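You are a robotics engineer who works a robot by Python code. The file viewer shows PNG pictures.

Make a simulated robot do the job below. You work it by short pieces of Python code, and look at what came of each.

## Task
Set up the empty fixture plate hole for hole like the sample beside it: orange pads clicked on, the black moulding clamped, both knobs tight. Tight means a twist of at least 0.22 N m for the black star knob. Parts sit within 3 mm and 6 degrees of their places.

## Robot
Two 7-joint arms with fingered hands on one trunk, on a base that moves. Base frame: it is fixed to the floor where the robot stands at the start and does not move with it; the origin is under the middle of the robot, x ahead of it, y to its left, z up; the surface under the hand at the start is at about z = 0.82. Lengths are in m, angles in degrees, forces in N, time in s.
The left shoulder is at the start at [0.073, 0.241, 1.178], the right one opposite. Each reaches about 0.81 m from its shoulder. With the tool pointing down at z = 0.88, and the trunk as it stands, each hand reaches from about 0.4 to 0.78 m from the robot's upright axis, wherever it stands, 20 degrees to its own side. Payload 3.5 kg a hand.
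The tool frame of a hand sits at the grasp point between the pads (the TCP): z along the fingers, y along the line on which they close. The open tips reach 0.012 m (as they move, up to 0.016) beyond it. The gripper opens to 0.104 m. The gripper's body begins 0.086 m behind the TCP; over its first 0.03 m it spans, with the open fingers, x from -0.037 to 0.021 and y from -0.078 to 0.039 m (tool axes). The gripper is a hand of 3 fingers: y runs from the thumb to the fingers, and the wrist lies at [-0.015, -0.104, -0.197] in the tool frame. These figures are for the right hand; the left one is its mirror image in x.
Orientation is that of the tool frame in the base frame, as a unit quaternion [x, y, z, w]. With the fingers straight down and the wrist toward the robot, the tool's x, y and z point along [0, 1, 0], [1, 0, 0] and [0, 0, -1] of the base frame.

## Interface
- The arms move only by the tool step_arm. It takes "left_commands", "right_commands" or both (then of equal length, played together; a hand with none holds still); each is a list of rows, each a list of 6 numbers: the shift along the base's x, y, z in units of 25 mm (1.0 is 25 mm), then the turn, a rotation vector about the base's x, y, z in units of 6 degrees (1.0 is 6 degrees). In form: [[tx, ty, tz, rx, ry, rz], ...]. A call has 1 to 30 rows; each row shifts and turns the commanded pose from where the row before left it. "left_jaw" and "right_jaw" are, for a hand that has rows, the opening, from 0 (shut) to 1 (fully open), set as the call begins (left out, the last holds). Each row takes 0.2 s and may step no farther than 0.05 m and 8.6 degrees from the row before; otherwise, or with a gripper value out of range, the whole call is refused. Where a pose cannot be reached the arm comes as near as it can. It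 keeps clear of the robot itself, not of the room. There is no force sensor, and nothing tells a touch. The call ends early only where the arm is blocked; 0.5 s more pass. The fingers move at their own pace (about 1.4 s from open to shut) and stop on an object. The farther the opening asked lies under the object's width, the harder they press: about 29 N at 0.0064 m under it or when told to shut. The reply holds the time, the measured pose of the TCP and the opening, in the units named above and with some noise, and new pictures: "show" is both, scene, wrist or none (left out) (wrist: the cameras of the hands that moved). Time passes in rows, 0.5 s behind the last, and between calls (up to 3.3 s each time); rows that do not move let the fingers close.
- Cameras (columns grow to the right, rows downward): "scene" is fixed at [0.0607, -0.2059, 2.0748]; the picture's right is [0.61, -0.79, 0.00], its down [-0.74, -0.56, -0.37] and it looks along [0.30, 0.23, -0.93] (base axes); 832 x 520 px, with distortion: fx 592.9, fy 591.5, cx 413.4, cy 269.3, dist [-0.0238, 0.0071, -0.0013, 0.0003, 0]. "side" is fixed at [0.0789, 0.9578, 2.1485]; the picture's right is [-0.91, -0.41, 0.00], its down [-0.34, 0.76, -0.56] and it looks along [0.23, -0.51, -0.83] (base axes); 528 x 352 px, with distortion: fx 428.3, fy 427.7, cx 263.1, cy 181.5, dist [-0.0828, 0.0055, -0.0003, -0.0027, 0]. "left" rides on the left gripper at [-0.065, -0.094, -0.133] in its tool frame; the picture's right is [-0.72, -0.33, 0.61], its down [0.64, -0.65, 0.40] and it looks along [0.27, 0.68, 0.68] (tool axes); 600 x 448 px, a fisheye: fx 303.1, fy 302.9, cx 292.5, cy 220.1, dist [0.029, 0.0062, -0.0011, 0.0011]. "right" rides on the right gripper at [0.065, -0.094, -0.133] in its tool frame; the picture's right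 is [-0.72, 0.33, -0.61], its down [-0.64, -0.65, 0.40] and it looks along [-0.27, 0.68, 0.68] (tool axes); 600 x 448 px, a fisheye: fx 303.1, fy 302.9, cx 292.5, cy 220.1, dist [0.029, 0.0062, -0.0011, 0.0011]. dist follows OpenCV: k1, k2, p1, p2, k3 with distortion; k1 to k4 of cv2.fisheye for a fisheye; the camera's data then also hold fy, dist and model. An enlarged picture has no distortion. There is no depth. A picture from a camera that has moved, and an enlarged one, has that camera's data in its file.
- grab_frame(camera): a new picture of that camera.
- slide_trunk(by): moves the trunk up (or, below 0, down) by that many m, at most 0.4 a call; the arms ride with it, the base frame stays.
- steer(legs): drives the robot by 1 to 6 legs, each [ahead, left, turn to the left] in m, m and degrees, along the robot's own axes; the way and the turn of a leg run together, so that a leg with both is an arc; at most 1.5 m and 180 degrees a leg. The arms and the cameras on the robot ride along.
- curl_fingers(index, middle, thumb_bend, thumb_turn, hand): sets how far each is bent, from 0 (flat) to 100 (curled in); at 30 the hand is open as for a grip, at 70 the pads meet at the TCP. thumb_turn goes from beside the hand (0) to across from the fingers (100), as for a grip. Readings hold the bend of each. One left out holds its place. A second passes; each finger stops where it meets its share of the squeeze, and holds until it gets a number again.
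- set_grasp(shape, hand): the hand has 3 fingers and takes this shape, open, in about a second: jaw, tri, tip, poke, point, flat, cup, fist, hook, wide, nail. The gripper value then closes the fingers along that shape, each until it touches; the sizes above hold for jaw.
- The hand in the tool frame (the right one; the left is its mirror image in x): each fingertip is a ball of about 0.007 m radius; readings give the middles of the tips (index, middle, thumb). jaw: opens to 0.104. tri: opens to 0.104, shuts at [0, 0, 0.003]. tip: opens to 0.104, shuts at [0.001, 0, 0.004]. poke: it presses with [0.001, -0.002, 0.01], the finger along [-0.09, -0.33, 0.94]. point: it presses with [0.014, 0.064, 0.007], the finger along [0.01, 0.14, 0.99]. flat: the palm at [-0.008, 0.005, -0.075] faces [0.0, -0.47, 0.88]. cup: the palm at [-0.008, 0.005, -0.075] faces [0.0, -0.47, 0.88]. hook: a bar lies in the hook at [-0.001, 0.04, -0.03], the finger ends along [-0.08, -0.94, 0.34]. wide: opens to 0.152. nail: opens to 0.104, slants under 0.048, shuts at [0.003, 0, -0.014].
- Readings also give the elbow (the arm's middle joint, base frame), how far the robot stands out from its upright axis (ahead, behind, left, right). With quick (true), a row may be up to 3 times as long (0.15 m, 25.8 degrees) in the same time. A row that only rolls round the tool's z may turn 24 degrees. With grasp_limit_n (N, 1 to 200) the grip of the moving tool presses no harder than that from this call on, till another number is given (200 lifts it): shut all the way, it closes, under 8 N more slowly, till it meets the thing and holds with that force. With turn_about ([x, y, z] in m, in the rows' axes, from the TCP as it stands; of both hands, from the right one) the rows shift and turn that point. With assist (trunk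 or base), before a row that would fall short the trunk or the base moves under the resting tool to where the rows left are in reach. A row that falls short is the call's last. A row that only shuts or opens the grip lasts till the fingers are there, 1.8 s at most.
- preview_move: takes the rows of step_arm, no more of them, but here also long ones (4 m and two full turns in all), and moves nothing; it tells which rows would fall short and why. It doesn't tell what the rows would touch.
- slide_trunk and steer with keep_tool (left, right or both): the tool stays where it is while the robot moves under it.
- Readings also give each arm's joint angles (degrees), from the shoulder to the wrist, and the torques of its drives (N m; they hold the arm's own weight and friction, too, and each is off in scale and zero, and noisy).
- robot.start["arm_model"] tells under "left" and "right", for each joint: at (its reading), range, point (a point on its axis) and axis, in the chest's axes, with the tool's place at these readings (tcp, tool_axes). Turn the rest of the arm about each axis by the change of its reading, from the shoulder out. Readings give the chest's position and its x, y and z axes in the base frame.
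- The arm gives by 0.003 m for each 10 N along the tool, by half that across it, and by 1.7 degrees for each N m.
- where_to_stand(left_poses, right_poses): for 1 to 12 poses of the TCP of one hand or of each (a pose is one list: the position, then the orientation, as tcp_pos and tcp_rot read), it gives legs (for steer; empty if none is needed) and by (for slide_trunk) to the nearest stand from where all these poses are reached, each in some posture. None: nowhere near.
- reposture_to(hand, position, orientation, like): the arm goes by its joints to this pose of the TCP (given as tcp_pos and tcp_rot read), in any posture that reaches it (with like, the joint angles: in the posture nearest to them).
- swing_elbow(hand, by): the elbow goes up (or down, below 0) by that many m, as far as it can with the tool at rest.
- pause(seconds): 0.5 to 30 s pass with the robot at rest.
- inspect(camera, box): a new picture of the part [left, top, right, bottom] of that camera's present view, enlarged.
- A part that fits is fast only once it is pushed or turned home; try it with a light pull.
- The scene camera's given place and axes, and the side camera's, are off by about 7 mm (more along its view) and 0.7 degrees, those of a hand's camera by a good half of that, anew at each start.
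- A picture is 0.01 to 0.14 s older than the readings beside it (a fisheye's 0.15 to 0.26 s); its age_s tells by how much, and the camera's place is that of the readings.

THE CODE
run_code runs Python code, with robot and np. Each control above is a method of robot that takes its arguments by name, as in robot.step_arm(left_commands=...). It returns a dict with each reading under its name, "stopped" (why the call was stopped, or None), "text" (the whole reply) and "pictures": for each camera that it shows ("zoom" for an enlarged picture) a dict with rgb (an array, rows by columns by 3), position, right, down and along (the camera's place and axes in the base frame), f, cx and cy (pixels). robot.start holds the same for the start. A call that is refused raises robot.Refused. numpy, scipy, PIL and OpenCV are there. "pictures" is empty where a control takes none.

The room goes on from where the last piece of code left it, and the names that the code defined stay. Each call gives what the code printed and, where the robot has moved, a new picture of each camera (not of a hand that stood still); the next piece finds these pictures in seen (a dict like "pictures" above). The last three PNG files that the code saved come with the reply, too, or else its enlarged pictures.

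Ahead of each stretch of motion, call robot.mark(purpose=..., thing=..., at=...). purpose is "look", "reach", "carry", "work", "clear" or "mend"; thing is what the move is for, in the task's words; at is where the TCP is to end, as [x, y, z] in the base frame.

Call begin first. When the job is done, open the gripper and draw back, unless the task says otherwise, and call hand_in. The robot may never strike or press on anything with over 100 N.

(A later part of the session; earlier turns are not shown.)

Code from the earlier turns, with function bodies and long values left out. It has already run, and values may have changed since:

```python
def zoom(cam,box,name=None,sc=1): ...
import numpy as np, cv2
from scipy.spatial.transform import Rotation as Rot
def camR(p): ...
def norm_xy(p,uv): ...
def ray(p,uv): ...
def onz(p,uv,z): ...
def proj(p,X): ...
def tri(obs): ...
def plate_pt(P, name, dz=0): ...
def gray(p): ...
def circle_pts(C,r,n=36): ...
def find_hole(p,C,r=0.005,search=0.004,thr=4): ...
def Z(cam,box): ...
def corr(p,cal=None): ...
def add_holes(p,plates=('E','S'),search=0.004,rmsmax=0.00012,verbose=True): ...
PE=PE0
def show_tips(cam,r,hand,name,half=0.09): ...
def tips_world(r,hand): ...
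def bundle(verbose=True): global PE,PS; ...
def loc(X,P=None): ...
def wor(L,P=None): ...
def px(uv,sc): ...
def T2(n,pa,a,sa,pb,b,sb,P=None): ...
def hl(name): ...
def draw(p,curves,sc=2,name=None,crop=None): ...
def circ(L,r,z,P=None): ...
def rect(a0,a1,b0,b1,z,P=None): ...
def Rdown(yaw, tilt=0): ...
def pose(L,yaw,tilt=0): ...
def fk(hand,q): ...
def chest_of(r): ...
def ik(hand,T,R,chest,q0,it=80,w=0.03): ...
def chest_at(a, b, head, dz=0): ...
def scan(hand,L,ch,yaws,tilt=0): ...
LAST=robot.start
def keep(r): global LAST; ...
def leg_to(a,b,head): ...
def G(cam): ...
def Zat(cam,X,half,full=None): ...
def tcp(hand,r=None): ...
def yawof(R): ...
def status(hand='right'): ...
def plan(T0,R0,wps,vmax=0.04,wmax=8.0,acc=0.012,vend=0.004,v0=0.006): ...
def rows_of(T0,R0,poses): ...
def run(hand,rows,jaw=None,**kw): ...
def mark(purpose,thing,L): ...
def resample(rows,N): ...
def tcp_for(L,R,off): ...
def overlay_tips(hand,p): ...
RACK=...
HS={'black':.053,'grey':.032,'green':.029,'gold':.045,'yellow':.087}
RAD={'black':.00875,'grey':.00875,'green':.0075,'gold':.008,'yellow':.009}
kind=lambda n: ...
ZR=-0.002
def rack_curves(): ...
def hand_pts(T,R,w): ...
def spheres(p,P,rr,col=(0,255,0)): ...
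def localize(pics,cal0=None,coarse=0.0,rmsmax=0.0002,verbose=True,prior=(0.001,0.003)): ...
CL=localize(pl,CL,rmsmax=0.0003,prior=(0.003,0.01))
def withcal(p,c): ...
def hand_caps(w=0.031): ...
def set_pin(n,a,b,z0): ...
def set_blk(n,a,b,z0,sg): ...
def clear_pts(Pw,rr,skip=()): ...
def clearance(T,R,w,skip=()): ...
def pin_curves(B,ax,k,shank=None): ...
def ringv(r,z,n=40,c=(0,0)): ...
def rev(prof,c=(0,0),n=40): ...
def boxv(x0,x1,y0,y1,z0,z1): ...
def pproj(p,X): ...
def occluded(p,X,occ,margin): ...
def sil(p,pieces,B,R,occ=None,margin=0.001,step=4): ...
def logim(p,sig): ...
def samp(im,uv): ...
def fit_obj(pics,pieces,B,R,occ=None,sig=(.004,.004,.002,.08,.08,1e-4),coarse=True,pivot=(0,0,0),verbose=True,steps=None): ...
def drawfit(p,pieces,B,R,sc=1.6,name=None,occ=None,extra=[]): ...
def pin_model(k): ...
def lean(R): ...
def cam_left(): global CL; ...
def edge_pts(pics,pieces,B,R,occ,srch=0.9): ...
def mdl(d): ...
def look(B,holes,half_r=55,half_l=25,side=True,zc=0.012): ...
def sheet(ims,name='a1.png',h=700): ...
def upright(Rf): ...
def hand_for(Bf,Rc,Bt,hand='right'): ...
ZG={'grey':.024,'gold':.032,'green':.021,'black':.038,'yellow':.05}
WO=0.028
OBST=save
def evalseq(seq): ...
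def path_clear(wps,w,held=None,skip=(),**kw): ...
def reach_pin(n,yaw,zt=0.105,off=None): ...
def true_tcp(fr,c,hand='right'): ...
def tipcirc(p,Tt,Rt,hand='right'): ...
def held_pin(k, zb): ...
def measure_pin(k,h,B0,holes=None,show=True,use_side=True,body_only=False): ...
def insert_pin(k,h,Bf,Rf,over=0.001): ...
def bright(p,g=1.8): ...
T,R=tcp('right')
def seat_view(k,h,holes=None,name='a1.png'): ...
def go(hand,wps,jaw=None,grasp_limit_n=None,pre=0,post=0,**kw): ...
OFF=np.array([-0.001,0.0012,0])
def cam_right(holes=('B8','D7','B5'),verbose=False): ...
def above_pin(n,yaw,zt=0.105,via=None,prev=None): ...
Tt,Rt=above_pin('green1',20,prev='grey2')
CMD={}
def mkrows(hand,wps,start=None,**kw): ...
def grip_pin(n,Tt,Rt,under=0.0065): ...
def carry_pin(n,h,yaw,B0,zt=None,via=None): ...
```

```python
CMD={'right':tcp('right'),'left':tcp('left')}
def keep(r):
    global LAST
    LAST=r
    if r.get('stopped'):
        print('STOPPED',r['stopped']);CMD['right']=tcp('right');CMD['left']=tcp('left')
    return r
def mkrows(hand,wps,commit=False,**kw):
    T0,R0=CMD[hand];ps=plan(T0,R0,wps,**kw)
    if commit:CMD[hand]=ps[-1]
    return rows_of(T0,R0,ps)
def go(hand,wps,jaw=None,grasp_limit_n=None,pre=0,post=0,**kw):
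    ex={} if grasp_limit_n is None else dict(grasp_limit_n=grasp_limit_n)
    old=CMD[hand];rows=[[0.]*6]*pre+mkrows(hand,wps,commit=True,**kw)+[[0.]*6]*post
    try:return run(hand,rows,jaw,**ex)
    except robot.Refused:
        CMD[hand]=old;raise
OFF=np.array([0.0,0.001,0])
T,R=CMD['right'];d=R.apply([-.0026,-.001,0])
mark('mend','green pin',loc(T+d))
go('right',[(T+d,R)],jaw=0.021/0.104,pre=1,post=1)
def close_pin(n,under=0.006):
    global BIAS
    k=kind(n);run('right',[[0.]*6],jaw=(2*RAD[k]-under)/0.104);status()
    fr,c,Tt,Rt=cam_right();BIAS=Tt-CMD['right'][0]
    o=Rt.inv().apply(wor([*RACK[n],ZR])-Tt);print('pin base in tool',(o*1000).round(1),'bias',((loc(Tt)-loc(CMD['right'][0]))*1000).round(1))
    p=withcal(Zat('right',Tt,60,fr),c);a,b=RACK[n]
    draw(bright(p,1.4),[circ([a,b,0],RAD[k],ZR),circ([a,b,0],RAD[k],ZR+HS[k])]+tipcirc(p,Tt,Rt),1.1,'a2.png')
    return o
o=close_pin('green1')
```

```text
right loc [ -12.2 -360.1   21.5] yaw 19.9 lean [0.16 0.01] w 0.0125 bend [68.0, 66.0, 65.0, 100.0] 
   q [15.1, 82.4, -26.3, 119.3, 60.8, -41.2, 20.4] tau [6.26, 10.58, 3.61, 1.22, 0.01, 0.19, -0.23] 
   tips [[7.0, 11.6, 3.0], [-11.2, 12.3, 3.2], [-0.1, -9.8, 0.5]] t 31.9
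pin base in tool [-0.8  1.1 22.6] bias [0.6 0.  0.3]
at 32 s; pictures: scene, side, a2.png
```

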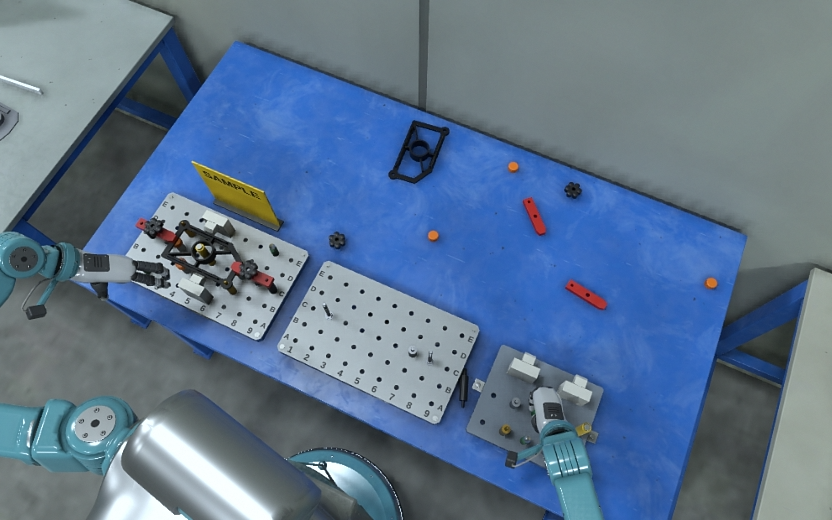

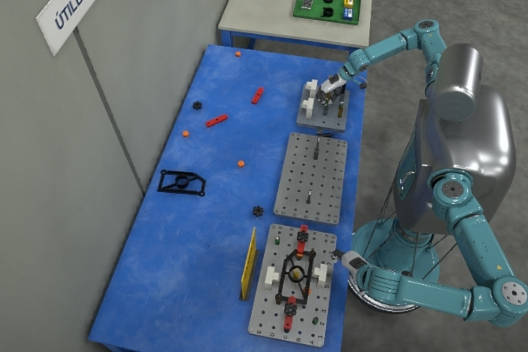

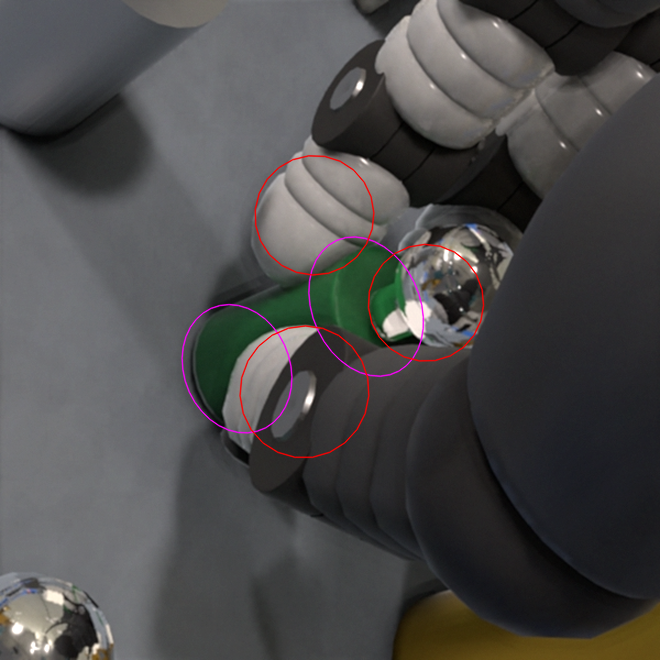

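```python
def path_clear(wps,w,held=None,skip=(),**kw):
    T0,R0=CMD['right'];ps=plan(T0,R0,wps,**kw);ps=[(T0,R0)]+ps;best=(1,None);bh=(1,None)
    for (Ta,Ra),(Tb,Rb) in zip(ps[:-1],ps[1:]):
        for u in (0.25,0.5,0.75,1):
            T=Ta+(Tb-Ta)*u;R=Rot.from_rotvec((Rb*Ra.inv()).as_rotvec()*u)*Ra
            c=clearance(T,R,w,skip);best=min(best,c,key=lambda c:c[0])
            if held is not None:c=clear_pts(T+R.apply(held[0]),held[1],skip);bh=min(bh,c,key=lambda c:c[0])
    print('rows',len(ps)-1,'clear hand %.1f %s held %.1f %s'%(best[0]*1000,best[1],bh[0]*1000,bh[1]));return min(best[0],bh[0])
def carry_pin(n,h,yaw,B0,zt=0.10,via=(),zt2=None):
    k=kind(n);T,R=CMD['right'];OBST.pop(n,None)
    R2=Rdown(yaw);Tg=wor(hl(h)+[0,0,.024])-R2.apply(B0)-BIAS
    z1=B0[2]+.016+zt;z2=B0[2]+.016+(zt if zt2 is None else zt2)
    up=T.copy();up[2]=PE[2]+z1;ab=Tg.copy();ab[2]=max(PE[2]+z2,Tg[2]+.012)
    wps=[(T+[0,0,.018],R,0,0.012),(up,R,0.03)]+[(wor([v[0],v[1],B0[2]+.016+v[2]]),Rdown(v[3]),0.06) for v in via]+[(ab,R2,0.03),(Tg,R2,0,0.025)]
    assert path_clear(wps,.018,held_pin(k,B0[2]))>0.005
    mark('carry',k+' pin',loc(Tg));go('right',wps,v0=0.004,post=2);status()
B0=np.array([-.0005,.0015,.022])
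carry_pin('green1','E8',20,B0,zt=0.055,via=[(-.005,-.245,.055,20)],zt2=0.025)
Bf,Rf=measure_pin('green','E8',B0)
```

```text
rows 12 clear hand 15.0 green2 held 16.5 grey1
right loc [  77.1 -121.6   46.6] yaw 20.3 lean [ 0.01 -0.16] w 0.0128 bend [68.0, 67.0, 65.0, 100.0] 
   q [50.6, 31.0, -46.8, 109.6, 33.7, -81.6, 32.7] tau [11.21, 1.07, 3.34, 3.51, -0.21, 0.46, -0.16] 
   tips [[6.9, 9.5, 2.7], [-10.9, 12.4, 3.4], [1.1, -12.0, 2.3]] t 35.2
right holes 12 rms mm 0.013 dcal [ 0.23 -0.64  2.81] [ 0.02 -0.04 -0.13]
left holes 56 rms mm 0.092 dcal [-2.01 -0.72  0.99] [-0.23  0.11  0.02]
fit [(71, 0.75, -0.01), (102, 0.62, 0.1), (28, 0.46, -0.13)]
base-hole [ 0.69 -3.63 22.32] lean [-0.43 -1.7 ] grip in tool [-3.1 -0.1  4.8] true-read [ 2.4  0.4 -1.5]
at 35 s; pictures: scene, right, side, a1.png
```

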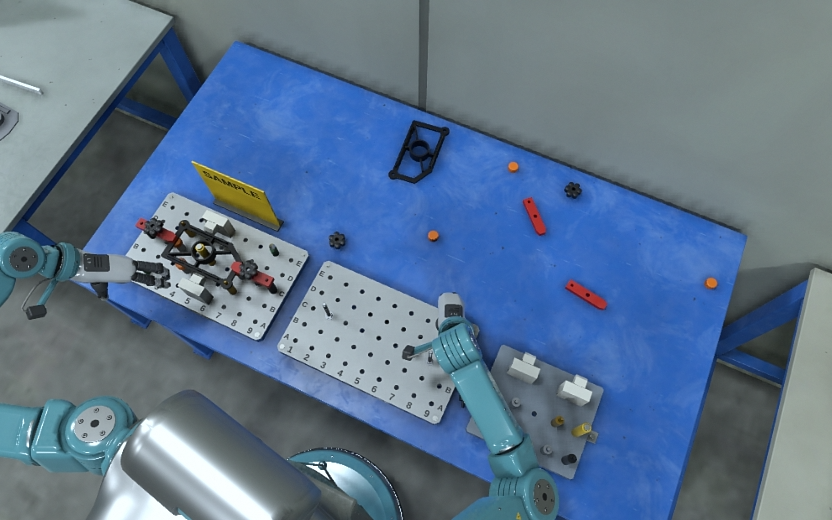

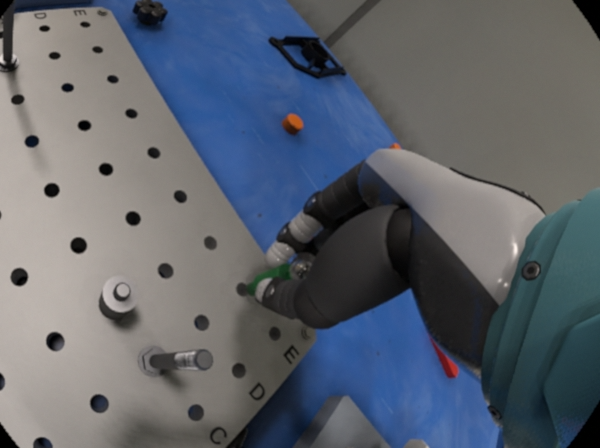

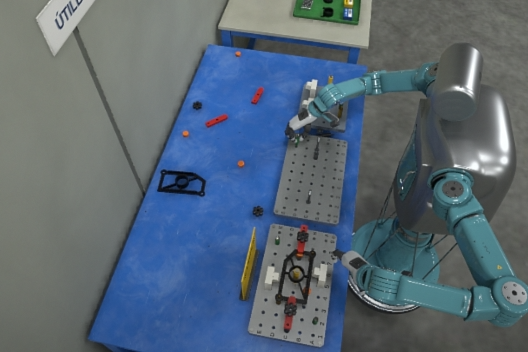

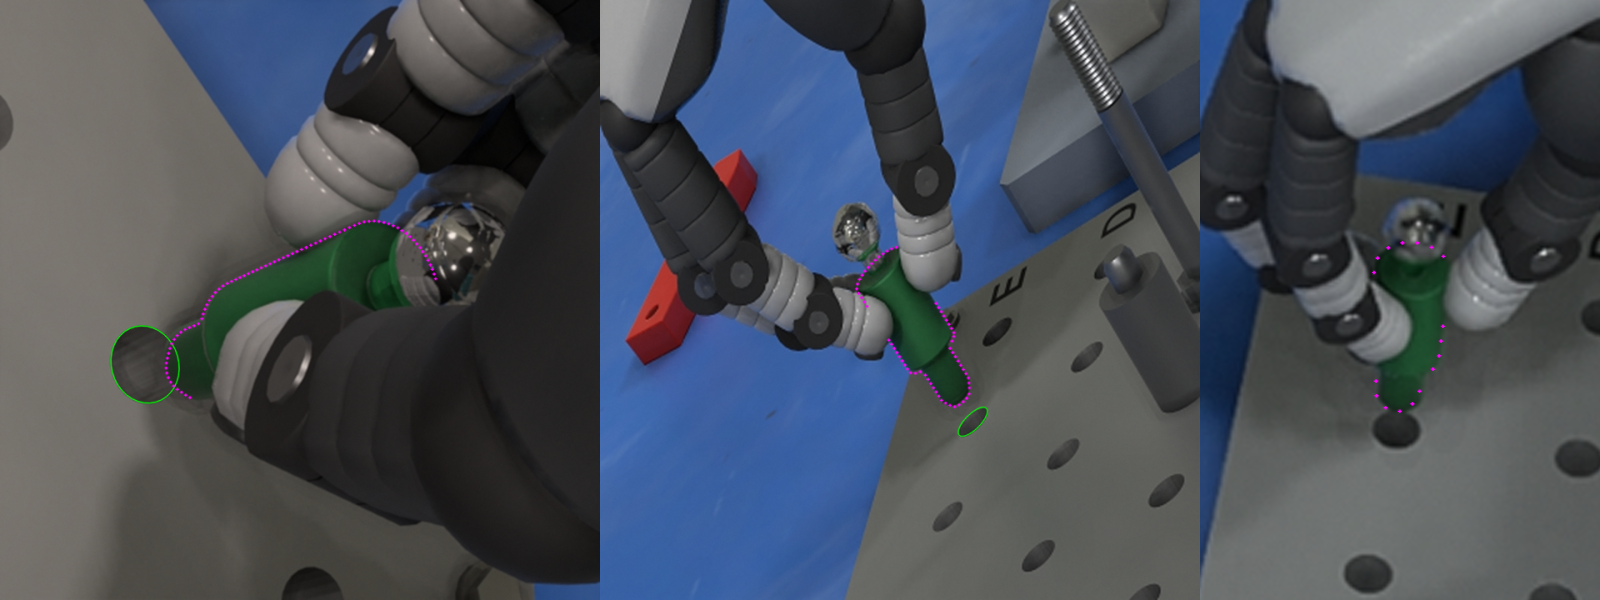

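```python
def hand_for(Bf,Rc,Bt,hand='right'):
    T,R=CMD[hand];return Bt+Rc.apply(T-Bf),Rc*R
def insert_pin(k,h,Bf,Rf,over=0.002,lead=(0,0,0)):
    Rc=upright(Rf);H=wor(hl(h))+CMD['right'][1].apply(lead);z=loc(Bf)[2]
    Ta,Ra=hand_for(Bf,Rc,H+[0,0,min(z,.0195)]);Tb,Rb=hand_for(Bf,Rc,H+[0,0,-over])
    mark('carry',k+' pin',loc(Tb))
    go('right',[(Ta,Ra,0.0,0.005),(Ta+[0,0,-.007],Ra,0,0.0036),(Tb,Rb,0,0.006)],v0=0.004,vend=0.003,post=1);status()
insert_pin('green','E8',Bf,Rf,lead=(.0005,0,0))
seat_view('green','E8')
```

```text
right loc [  77.6 -115.8   23. ] yaw 20.4 lean [-0.37 -1.65] w 0.0118 bend [70.0, 67.0, 66.0, 100.0] 
   q [49.4, 29.5, -48.9, 107.1, 30.8, -80.1, 32.5] tau [10.37, 0.16, 2.18, 2.39, -0.14, 0.21, -0.16] 
   tips [[5.6, 8.8, 3.2], [-10.9, 12.4, 3.4], [0.1, -11.5, 1.7]] t 36.9
left holes 52 rms mm 0.100 dcal [-2.37 -0.79  1.31] [-0.24  0.14  0.02]
right holes 8 rms mm 0.015 dcal [0.98 0.38 0.12] [-0.07 -0.08 -0.11]
true [  77.9 -116.7   23.2] true-read [ 0.3 -0.9  0.2]
at 37 s; pictures: scene, right, side, a1.png
```

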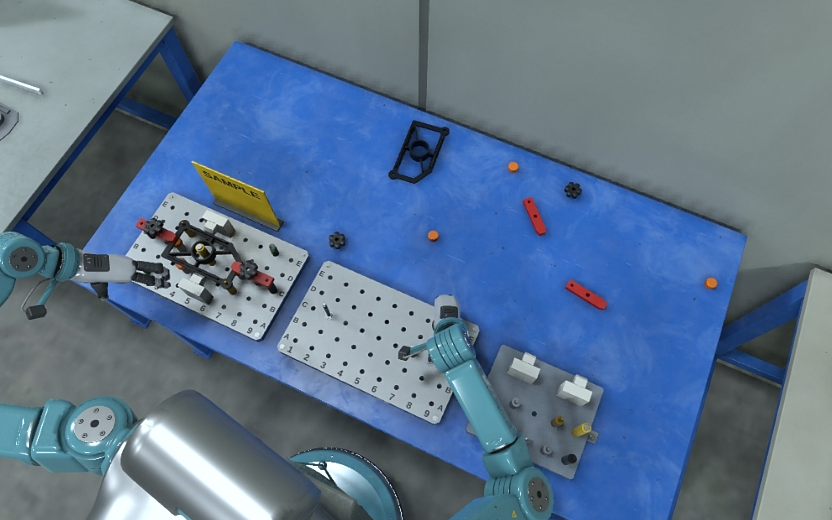

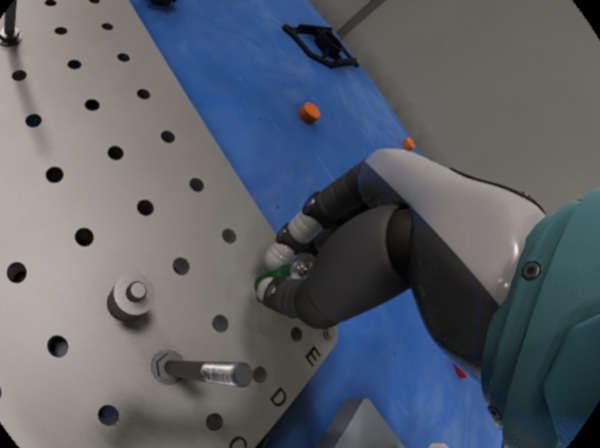

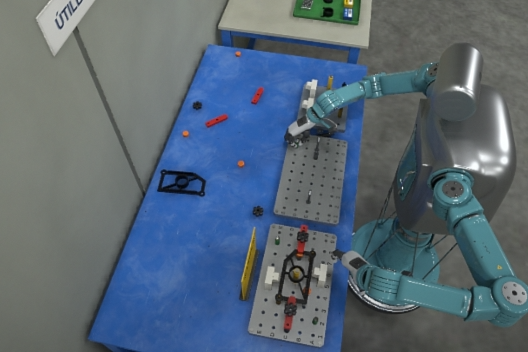

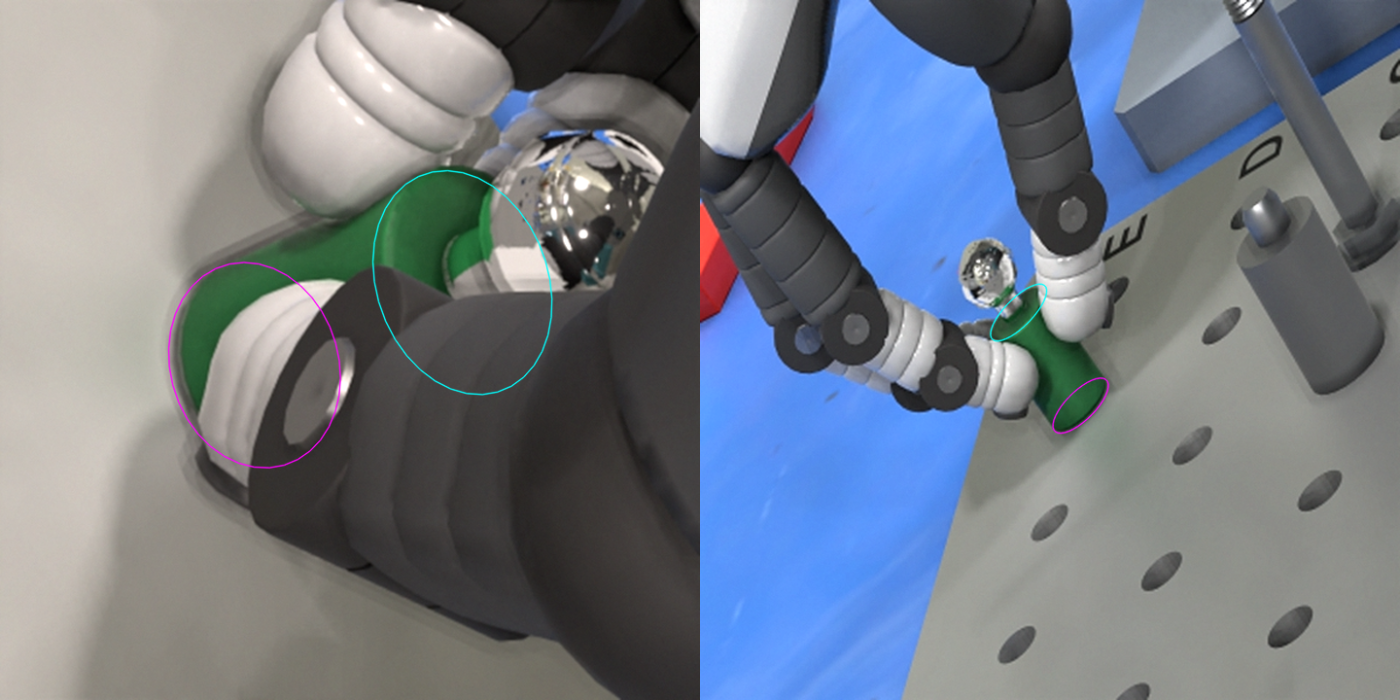

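```python
set_pin('green1',*hl('E8')[:2],0)
OFF=np.array([0.0004,0.001,0])
def to_pin(n,yaw,zt=0.105,via=(),prev=None,zt2=None):
    global BIAS
    T,R=CMD['right'];a,b=RACK[n];Rg=Rdown(yaw);k=kind(n)
    Tg=tcp_for([a,b,ZG[k]],Rg,OFF)-BIAS
    up=T.copy();up[2]=PE[2]+zt;ab=Tg.copy();ab[2]=PE[2]+(zt if zt2 is None else zt2)
    wps=[(up,R,0.025)]+[(wor(v[:3]),Rdown(v[3]),0.06) for v in via]+[(ab,Rg,0.03),(Tg,Rg,0,0.02)]
    c=path_clear(wps,WO,skip=[n,prev]);assert c>0.005
    mark('reach',k+' pin',loc(Tg));go('right',wps,jaw=WO/0.104,pre=1,post=2);status()
    fr,c,Tt,Rt=cam_right(verbose=True)
    o=Rt.inv().apply(wor([a,b,ZG[k]])-Tt)-OFF
    print('pin-OFF in tool',(o*1000).round(1),'true-cmd',((loc(Tt)-loc(Tg))*1000).round(1),'read-cmd',((loc(tcp('right')[0])-loc(Tg))*1000).round(1))
    p=withcal(Zat('right',Tt,60,fr),c)
    draw(bright(p,1.4),[circ([a,b,0],RAD[k],ZR),circ([a,b,0],RAD[k],ZR+HS[k])]+tipcirc(p,Tt,Rt),1.1,'a1.png')
    return o
def centre(n,o,tol=0.0008):
    if abs(o[0])>tol or abs(o[1])>0.0013:
        T,R=CMD['right'];d=R.apply([o[0],o[1],0]);mark('reach',kind(n)+' pin',loc(T+d));go('right',[(T+d,R)]);print('centred')
def check_plate(names,name='a3.png'):
    fl=cam_left();ims=[]
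    for k,h in names:
        p=withcal(Zat('left',wor(hl(h)+[0,0,HS[k]/2]),25,fl),CL);im=draw(p,[circ(hl(h),RAD[k],0),(circ(hl(h),RAD[k],HS[k]),(0,255,255))],2)
        u=(pproj(corr(p),wor(hl(h)+[0,0,HS[k]/2]))*2).astype(int);x0=np.clip(u[0]-250,0,700);y0=np.clip(u[1]-300,0,600);ims.append(im[y0:y0+600,x0:x0+500])
    sheet(ims,name,h=600)
o=to_pin('grey1',75,zt=0.085,via=[(.03,-.22,.09,50)],prev='green1',zt2=0.08)
check_plate([('green','E8'),('grey','C7')])
```

```text
rows 13 clear hand 19.5 blk1 held 1000.0 None
right loc [ -11.1 -316.3   24.1] yaw 75.1 lean [ 0.2  -0.17] w 0.028 bend [59.0, 59.0, 59.0, 100.0] 
   q [34.5, 63.5, -29.3, 100.3, 96.8, -71.6, -57.2] tau [8.5, 8.09, 3.69, 2.23, 0.66, 0.11, -0.13] 
   tips [[6.0, 21.3, 3.5], [-11.4, 21.2, 3.9], [-0.6, -22.4, 3.5]] t 41.1
right holes 63 rms mm 0.031 dcal [-0.46  0.63  0.28] [ 0.07 -0.01  0.  ]
pin-OFF in tool [-1.1  0.8 -0.6] true-cmd [-0.6 -0.4 -0.3] read-cmd [-0.6 -0.3  0.4]
left holes 54 rms mm 0.101 dcal [-2.07 -0.74  0.99] [-0.23  0.11  0.02]
at 41 s; pictures: scene, right, side, a1.png, a3.png
```

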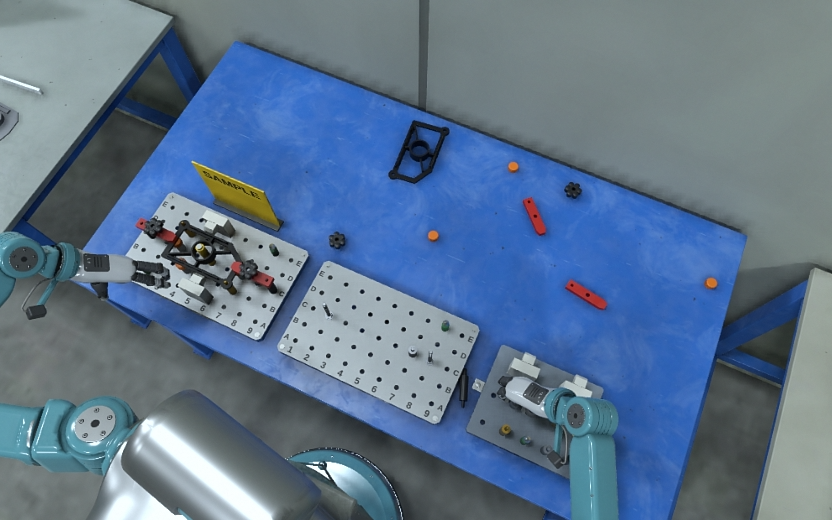

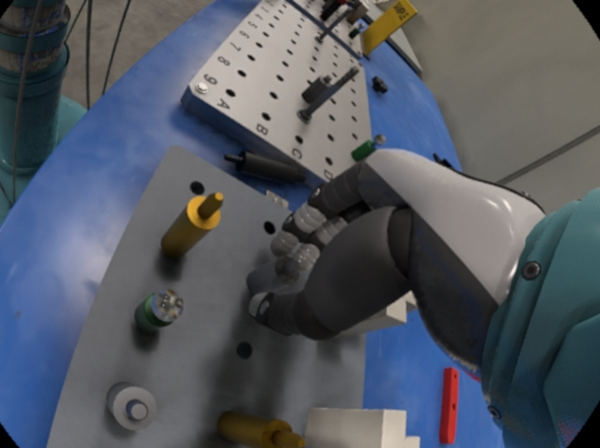

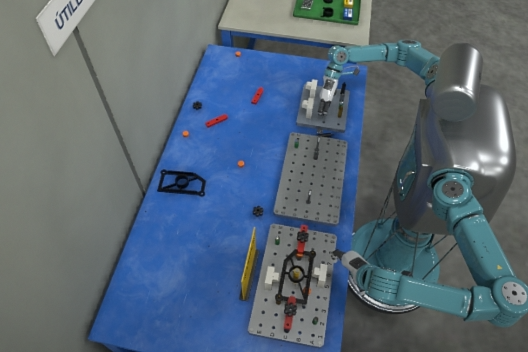

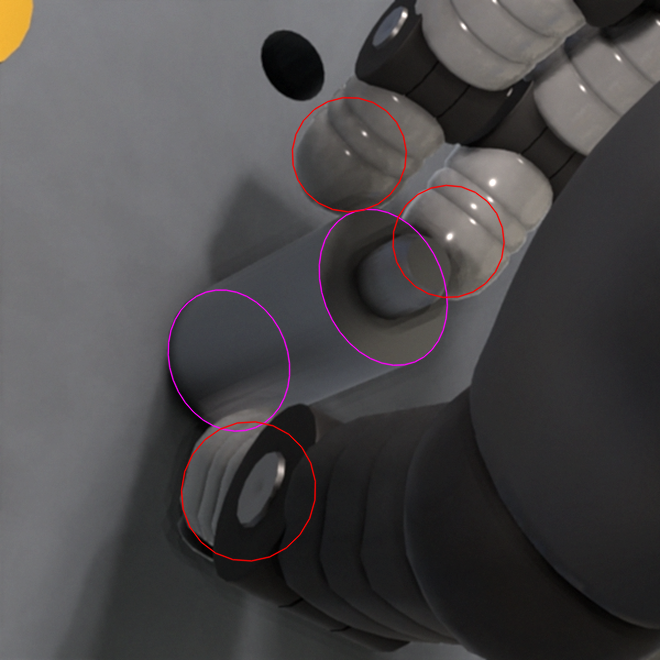

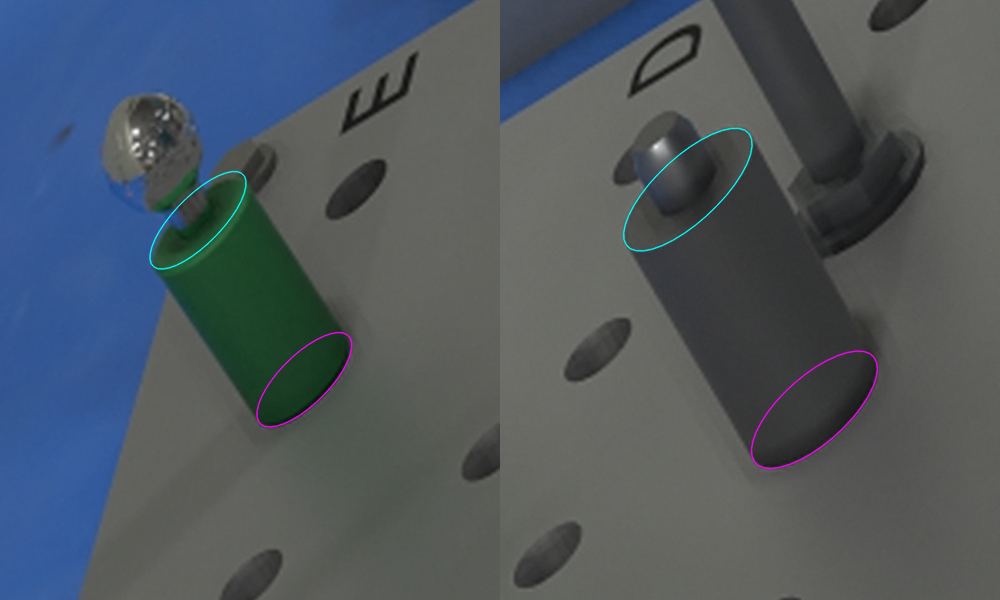

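```python
centre('grey1',o)
o=close_pin('grey1',under=0.0057)
if abs(o[0]-OFF[0])<0.0015:
    B0=np.array([0,.0015,o[2]-.0005])
    carry_pin('grey1','B4',40,B0,zt=0.025,via=[(-.03,-.23,.028,70),(-.075,-.12,.028,60),(-.07,-.02,.025,45)],zt2=0.022)
    Bf,Rf=measure_pin('grey','B4',B0)
```

```text
centred
right loc [  -9.4 -316.7   24.6] yaw 75.1 lean [ 0.2  -0.17] w 0.0137 bend [65.0, 66.0, 64.0, 100.0] 
   q [34.7, 63.3, -29.4, 100.1, 96.6, -71.7, -57.1] tau [8.21, 8.39, 3.42, 2.07, 0.6, 0.1, -0.18] 
   tips [[6.5, 12.8, 4.1], [-11.1, 12.6, 4.6], [-0.4, -14.6, 3.5]] t 42.9
pin base in tool [ 1.1  1.9 26.8] bias [-0.3 -1.4  1.1]
rows 14 clear hand 18.8 blk1 held 43.4 blk1
right loc [-41.5  39.3  49.6] yaw 40.4 lean [-0.06 -0.1 ] w 0.0107 bend [65.0, 66.0, 66.0, 100.0] 
   q [49.3, 13.0, -59.9, 118.7, 26.3, -90.9, 33.7] tau [9.95, -3.54, 2.38, 3.6, -0.27, 0.42, -0.15] 
   tips [[6.5, 12.8, 4.1], [-11.5, 12.5, 3.6], [-0.4, -14.6, 3.5]] t 46.5
right holes 10 rms mm 0.045 dcal [0.34 0.59 0.65] [-0.07  0.02 -0.01]
left holes 42 rms mm 0.095 dcal [-1.99 -0.58  1.03] [-0.22  0.11  0.02]
fit [(85, 0.79, -0.01), (132, 0.75, -0.1), (25, 0.27, -0.23)]
base-hole [-1.77  1.04 22.02] lean [ 3.85 -4.82] grip in tool [0.1 0.8 4.9] true-read [ 0.7 -0.7 -0.5]
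at 47 s; pictures: scene, right, side, a2.png, a1.png
```

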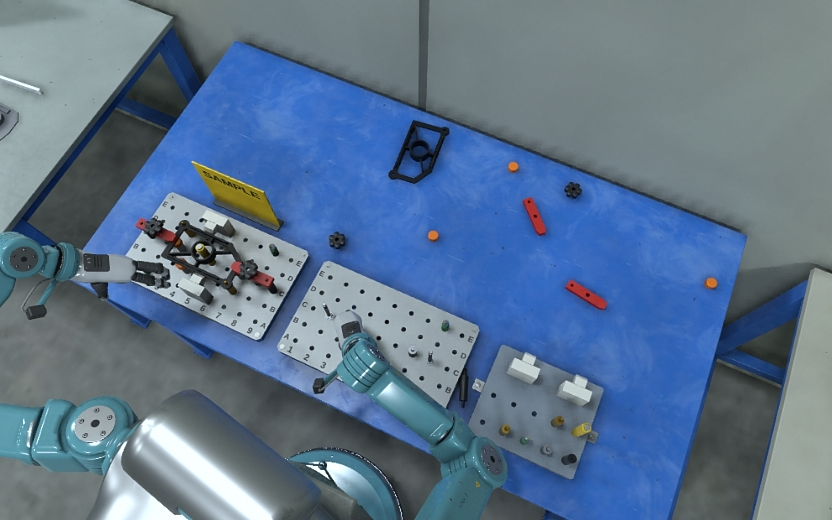

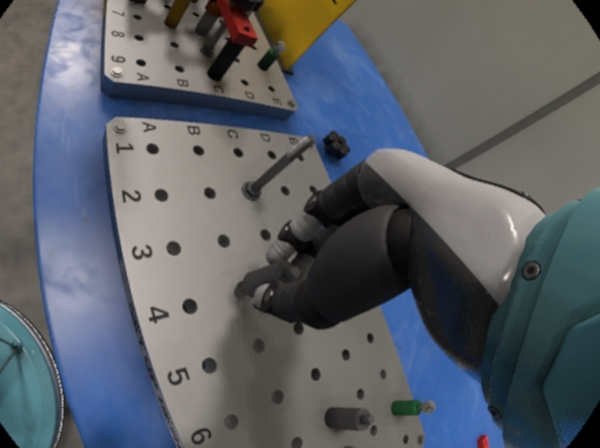

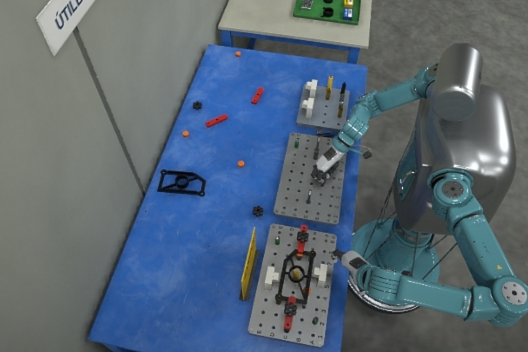

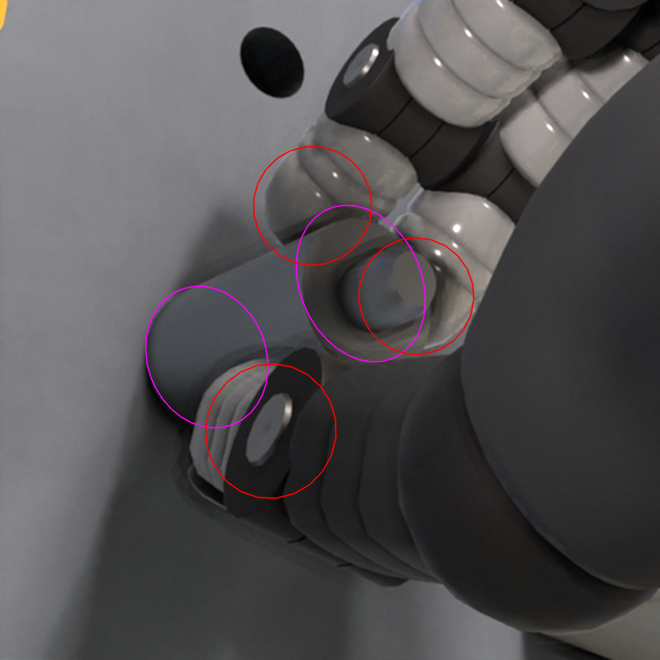

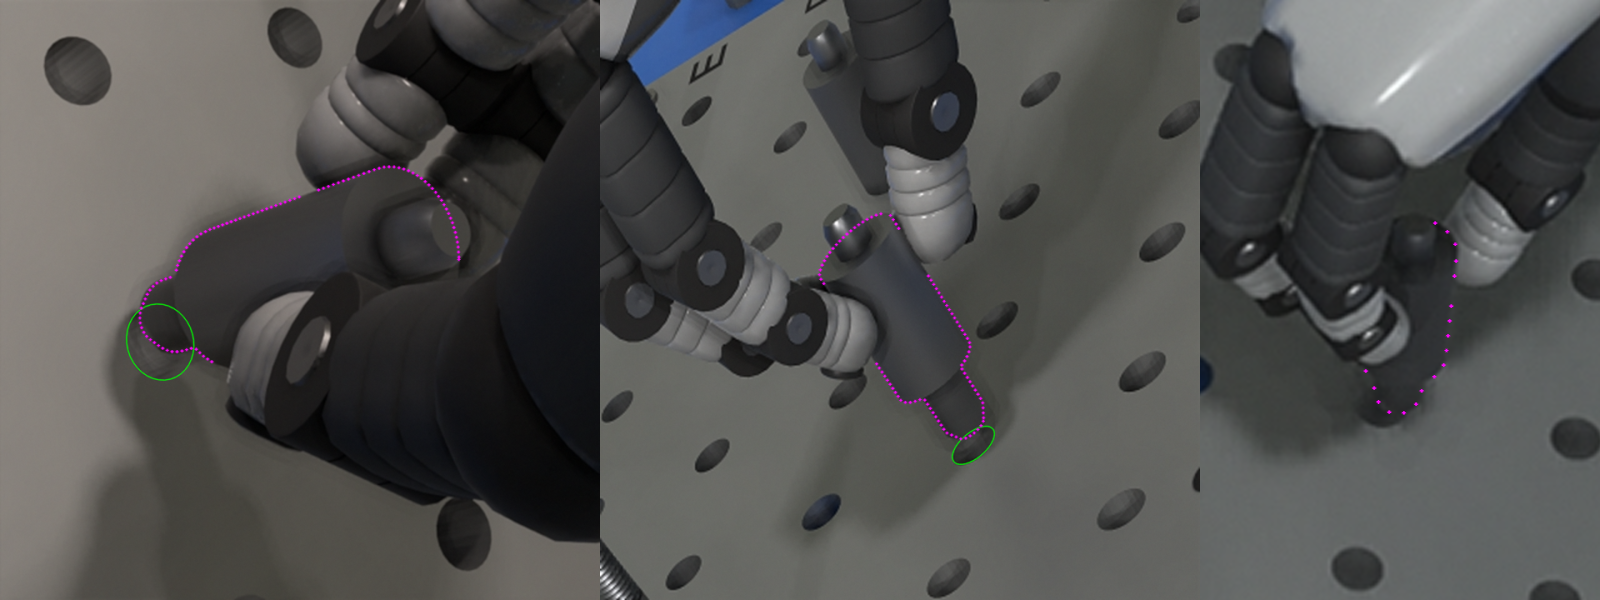

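```python
insert_pin('grey','B4',Bf,Rf)
seat_view('grey','B4')
```

```text
right loc [-41.8  41.4  26.1] yaw 40.0 lean [ 3.92 -4.78] w 0.0097 bend [65.0, 66.0, 66.0, 100.0] 
   q [48.8, 11.9, -65.5, 117.0, 18.7, -91.2, 34.3] tau [8.76, -3.42, 1.74, 3.03, -0.22, 0.16, -0.18] 
   tips [[5.2, 12.8, 4.0], [-11.5, 12.5, 3.6], [0.0, -16.0, 3.7]] t 49.0
left holes 37 rms mm 0.095 dcal [-2.26 -0.61  1.18] [-0.23  0.13  0.02]
right holes 6 rms mm 0.016 dcal [ 2.2  -1.42  0.03] [-0.06 -0.13 -0.06]
true [-40.5  42.   27.8] true-read [1.3 0.6 1.7]
at 49 s; pictures: scene, right, side, a1.png
```

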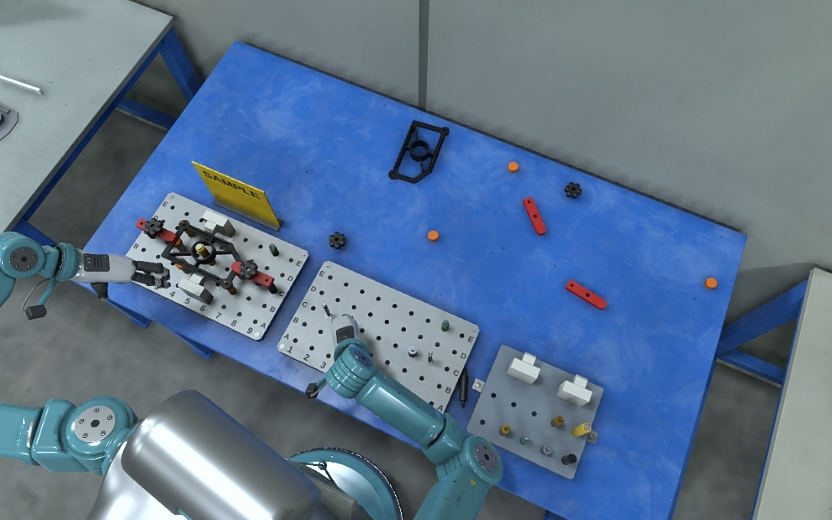

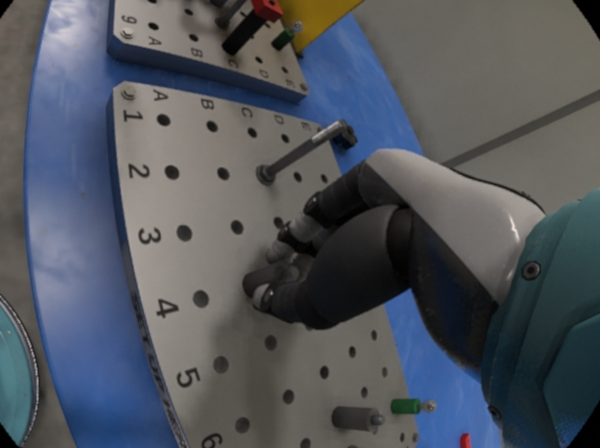

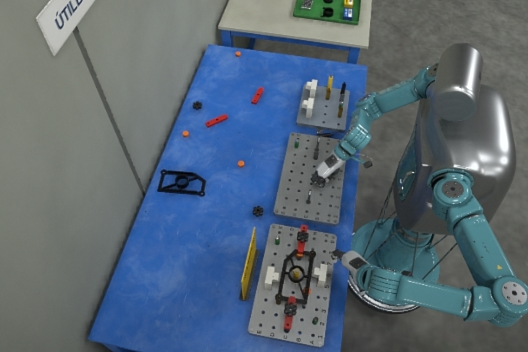

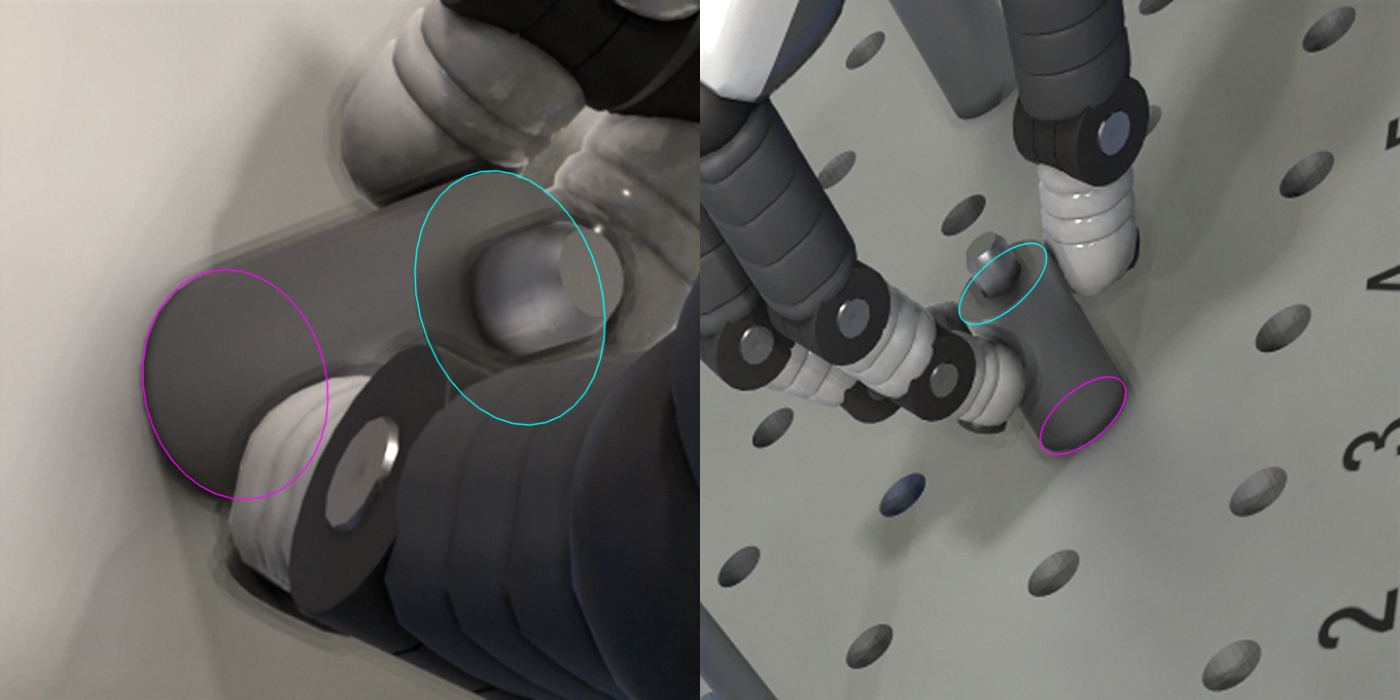

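```python
set_pin('grey1',*hl('B4')[:2],0)
ZG['yellow']=.058
def setbias(v):
    global BIAS;BIAS=wor(np.array(v)/1000)-wor([0,0,0])
setbias([0.3,-0.4,0.3])
o=to_pin('yellow',5,zt=0.085,via=[(-.06,-.12,.115,25)],prev='grey1',zt2=0.125)
```

```text
rows 19 clear hand 15.0 black2 held 1000.0 None
right loc [ -11.2 -449.7   57. ] yaw 5.4 lean [ 0.08 -0.09] w 0.029 bend [59.0, 60.0, 59.0, 100.0] 
   q [-8.6, 64.1, 20.2, 114.1, 62.1, -64.2, 9.0] tau [5.11, 10.77, 3.72, 2.03, 0.0, 0.47, -0.14] 
   tips [[5.8, 21.1, 3.1], [-10.8, 21.5, 4.2], [0.4, -21.9, 3.2]] t 54.6
right holes 30 rms mm 0.020 dcal [ 1.71 -0.54  0.22] [ 0.06  0.01 -0.03]
pin-OFF in tool [ 0.  -1.1  0.2] true-cmd [ 1.4 -0.3  0.5] read-cmd [ 0.1  0.4 -0.7]
at 55 s; pictures: scene, right, side, a1.png
```

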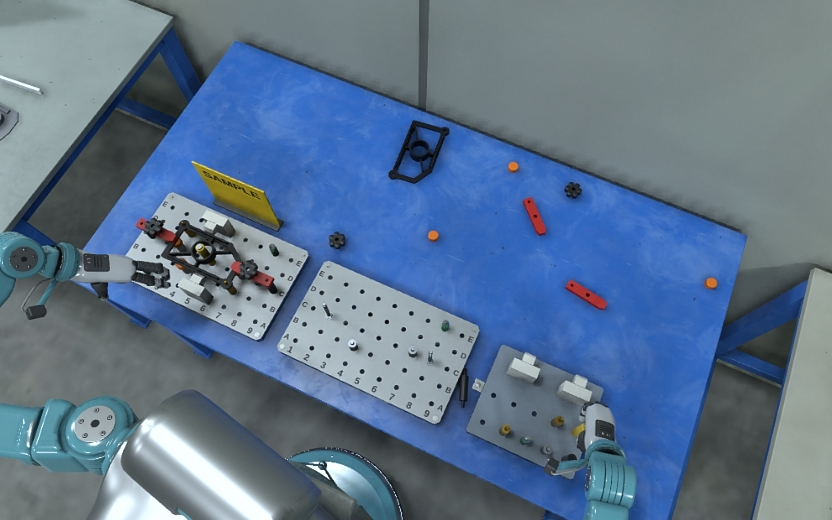

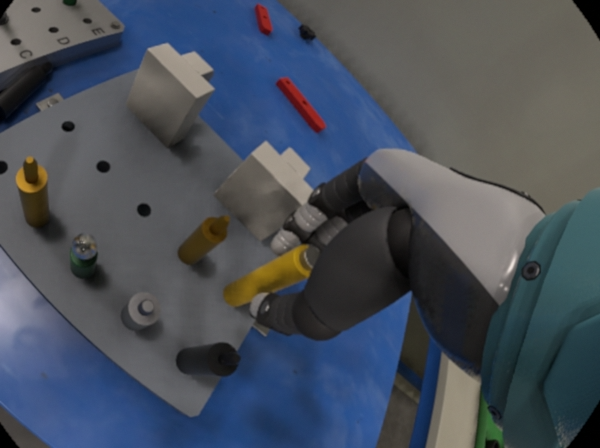

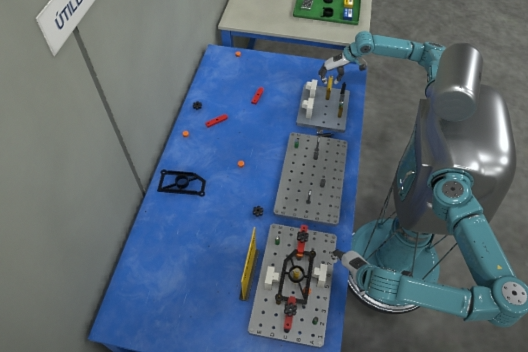

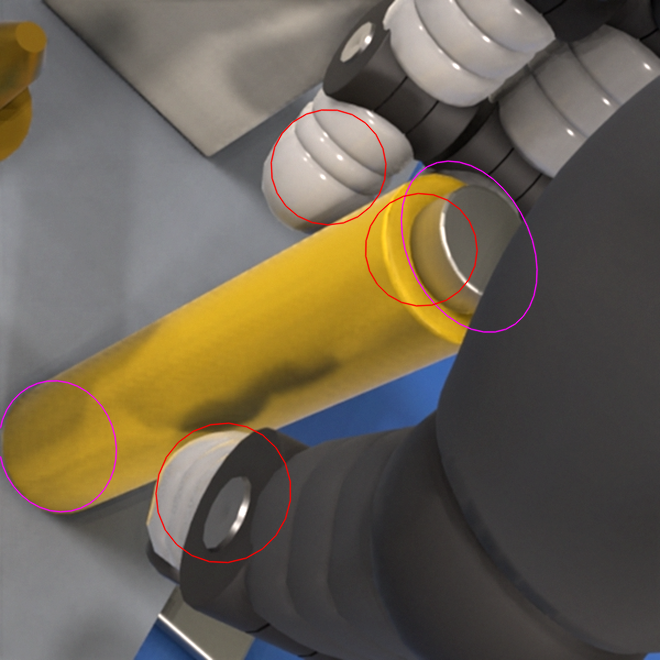

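```python
HS['yellow']=.084
o=close_pin('yellow',under=0.0064)
if abs(o[0]-OFF[0])<0.0015:
    B0=np.array([0,.0015,o[2]-.0005])
    setbias([1.0,-0.4,0])
    carry_pin('yellow','C5',25,B0,zt=0.078,via=[(-.015,-.27,.075,20),(-.055,-.11,.06,25)],zt2=0.045)
    Bf,Rf=measure_pin('yellow','C5',B0,holes=['A4','C3','D4','B5'])
```

```text
right loc [ -11.  -449.8   57. ] yaw 5.4 lean [ 0.08 -0.09] w 0.0152 bend [66.0, 68.0, 63.0, 100.0] 
   q [-8.6, 64.1, 20.2, 114.1, 62.1, -64.1, 9.0] tau [4.9, 9.93, 3.78, 2.27, 0.12, 0.44, -0.17] 
   tips [[5.7, 13.3, 4.1], [-10.8, 11.3, 3.3], [-0.4, -14.4, 2.0]] t 56.1
pin base in tool [ 0.5 -0.4 59.9] bias [ 1.6 -0.3  0.2]
rows 18 clear hand 19.7 black2 held 16.3 gold1
right loc [-2.  -0.6 83.5] yaw 25.2 lean [-0.25  0.05] w 0.0124 bend [66.0, 67.0, 65.0, 100.0] 
   q [59.1, 18.0, -60.9, 119.1, 30.0, -95.8, 49.3] tau [10.83, -2.06, 2.91, 2.96, -0.4, 0.32, -0.17] 
   tips [[5.3, 11.8, 4.2], [-10.4, 11.1, 4.0], [-0.6, -14.5, 3.9]] t 60.8
right holes 17 rms mm 0.034 dcal [ 0.84 -0.61  1.41] [ 0.09 -0.08  0.01]
left holes 48 rms mm 0.092 dcal [-2.14 -0.75  1.1 ] [-0.23  0.11  0.02]
fit [(149, 0.88, 0.03), (282, 0.88, 0.08), (67, 0.52, 0.05)]
base-hole [-2.58  0.44 22.82] lean [ 0.44 -2.23] grip in tool [-0.8 -2.4  5.1] true-read [ 1.7  0.5 -0.3]
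at 61 s; pictures: scene, right, side, a2.png, a1.png
```

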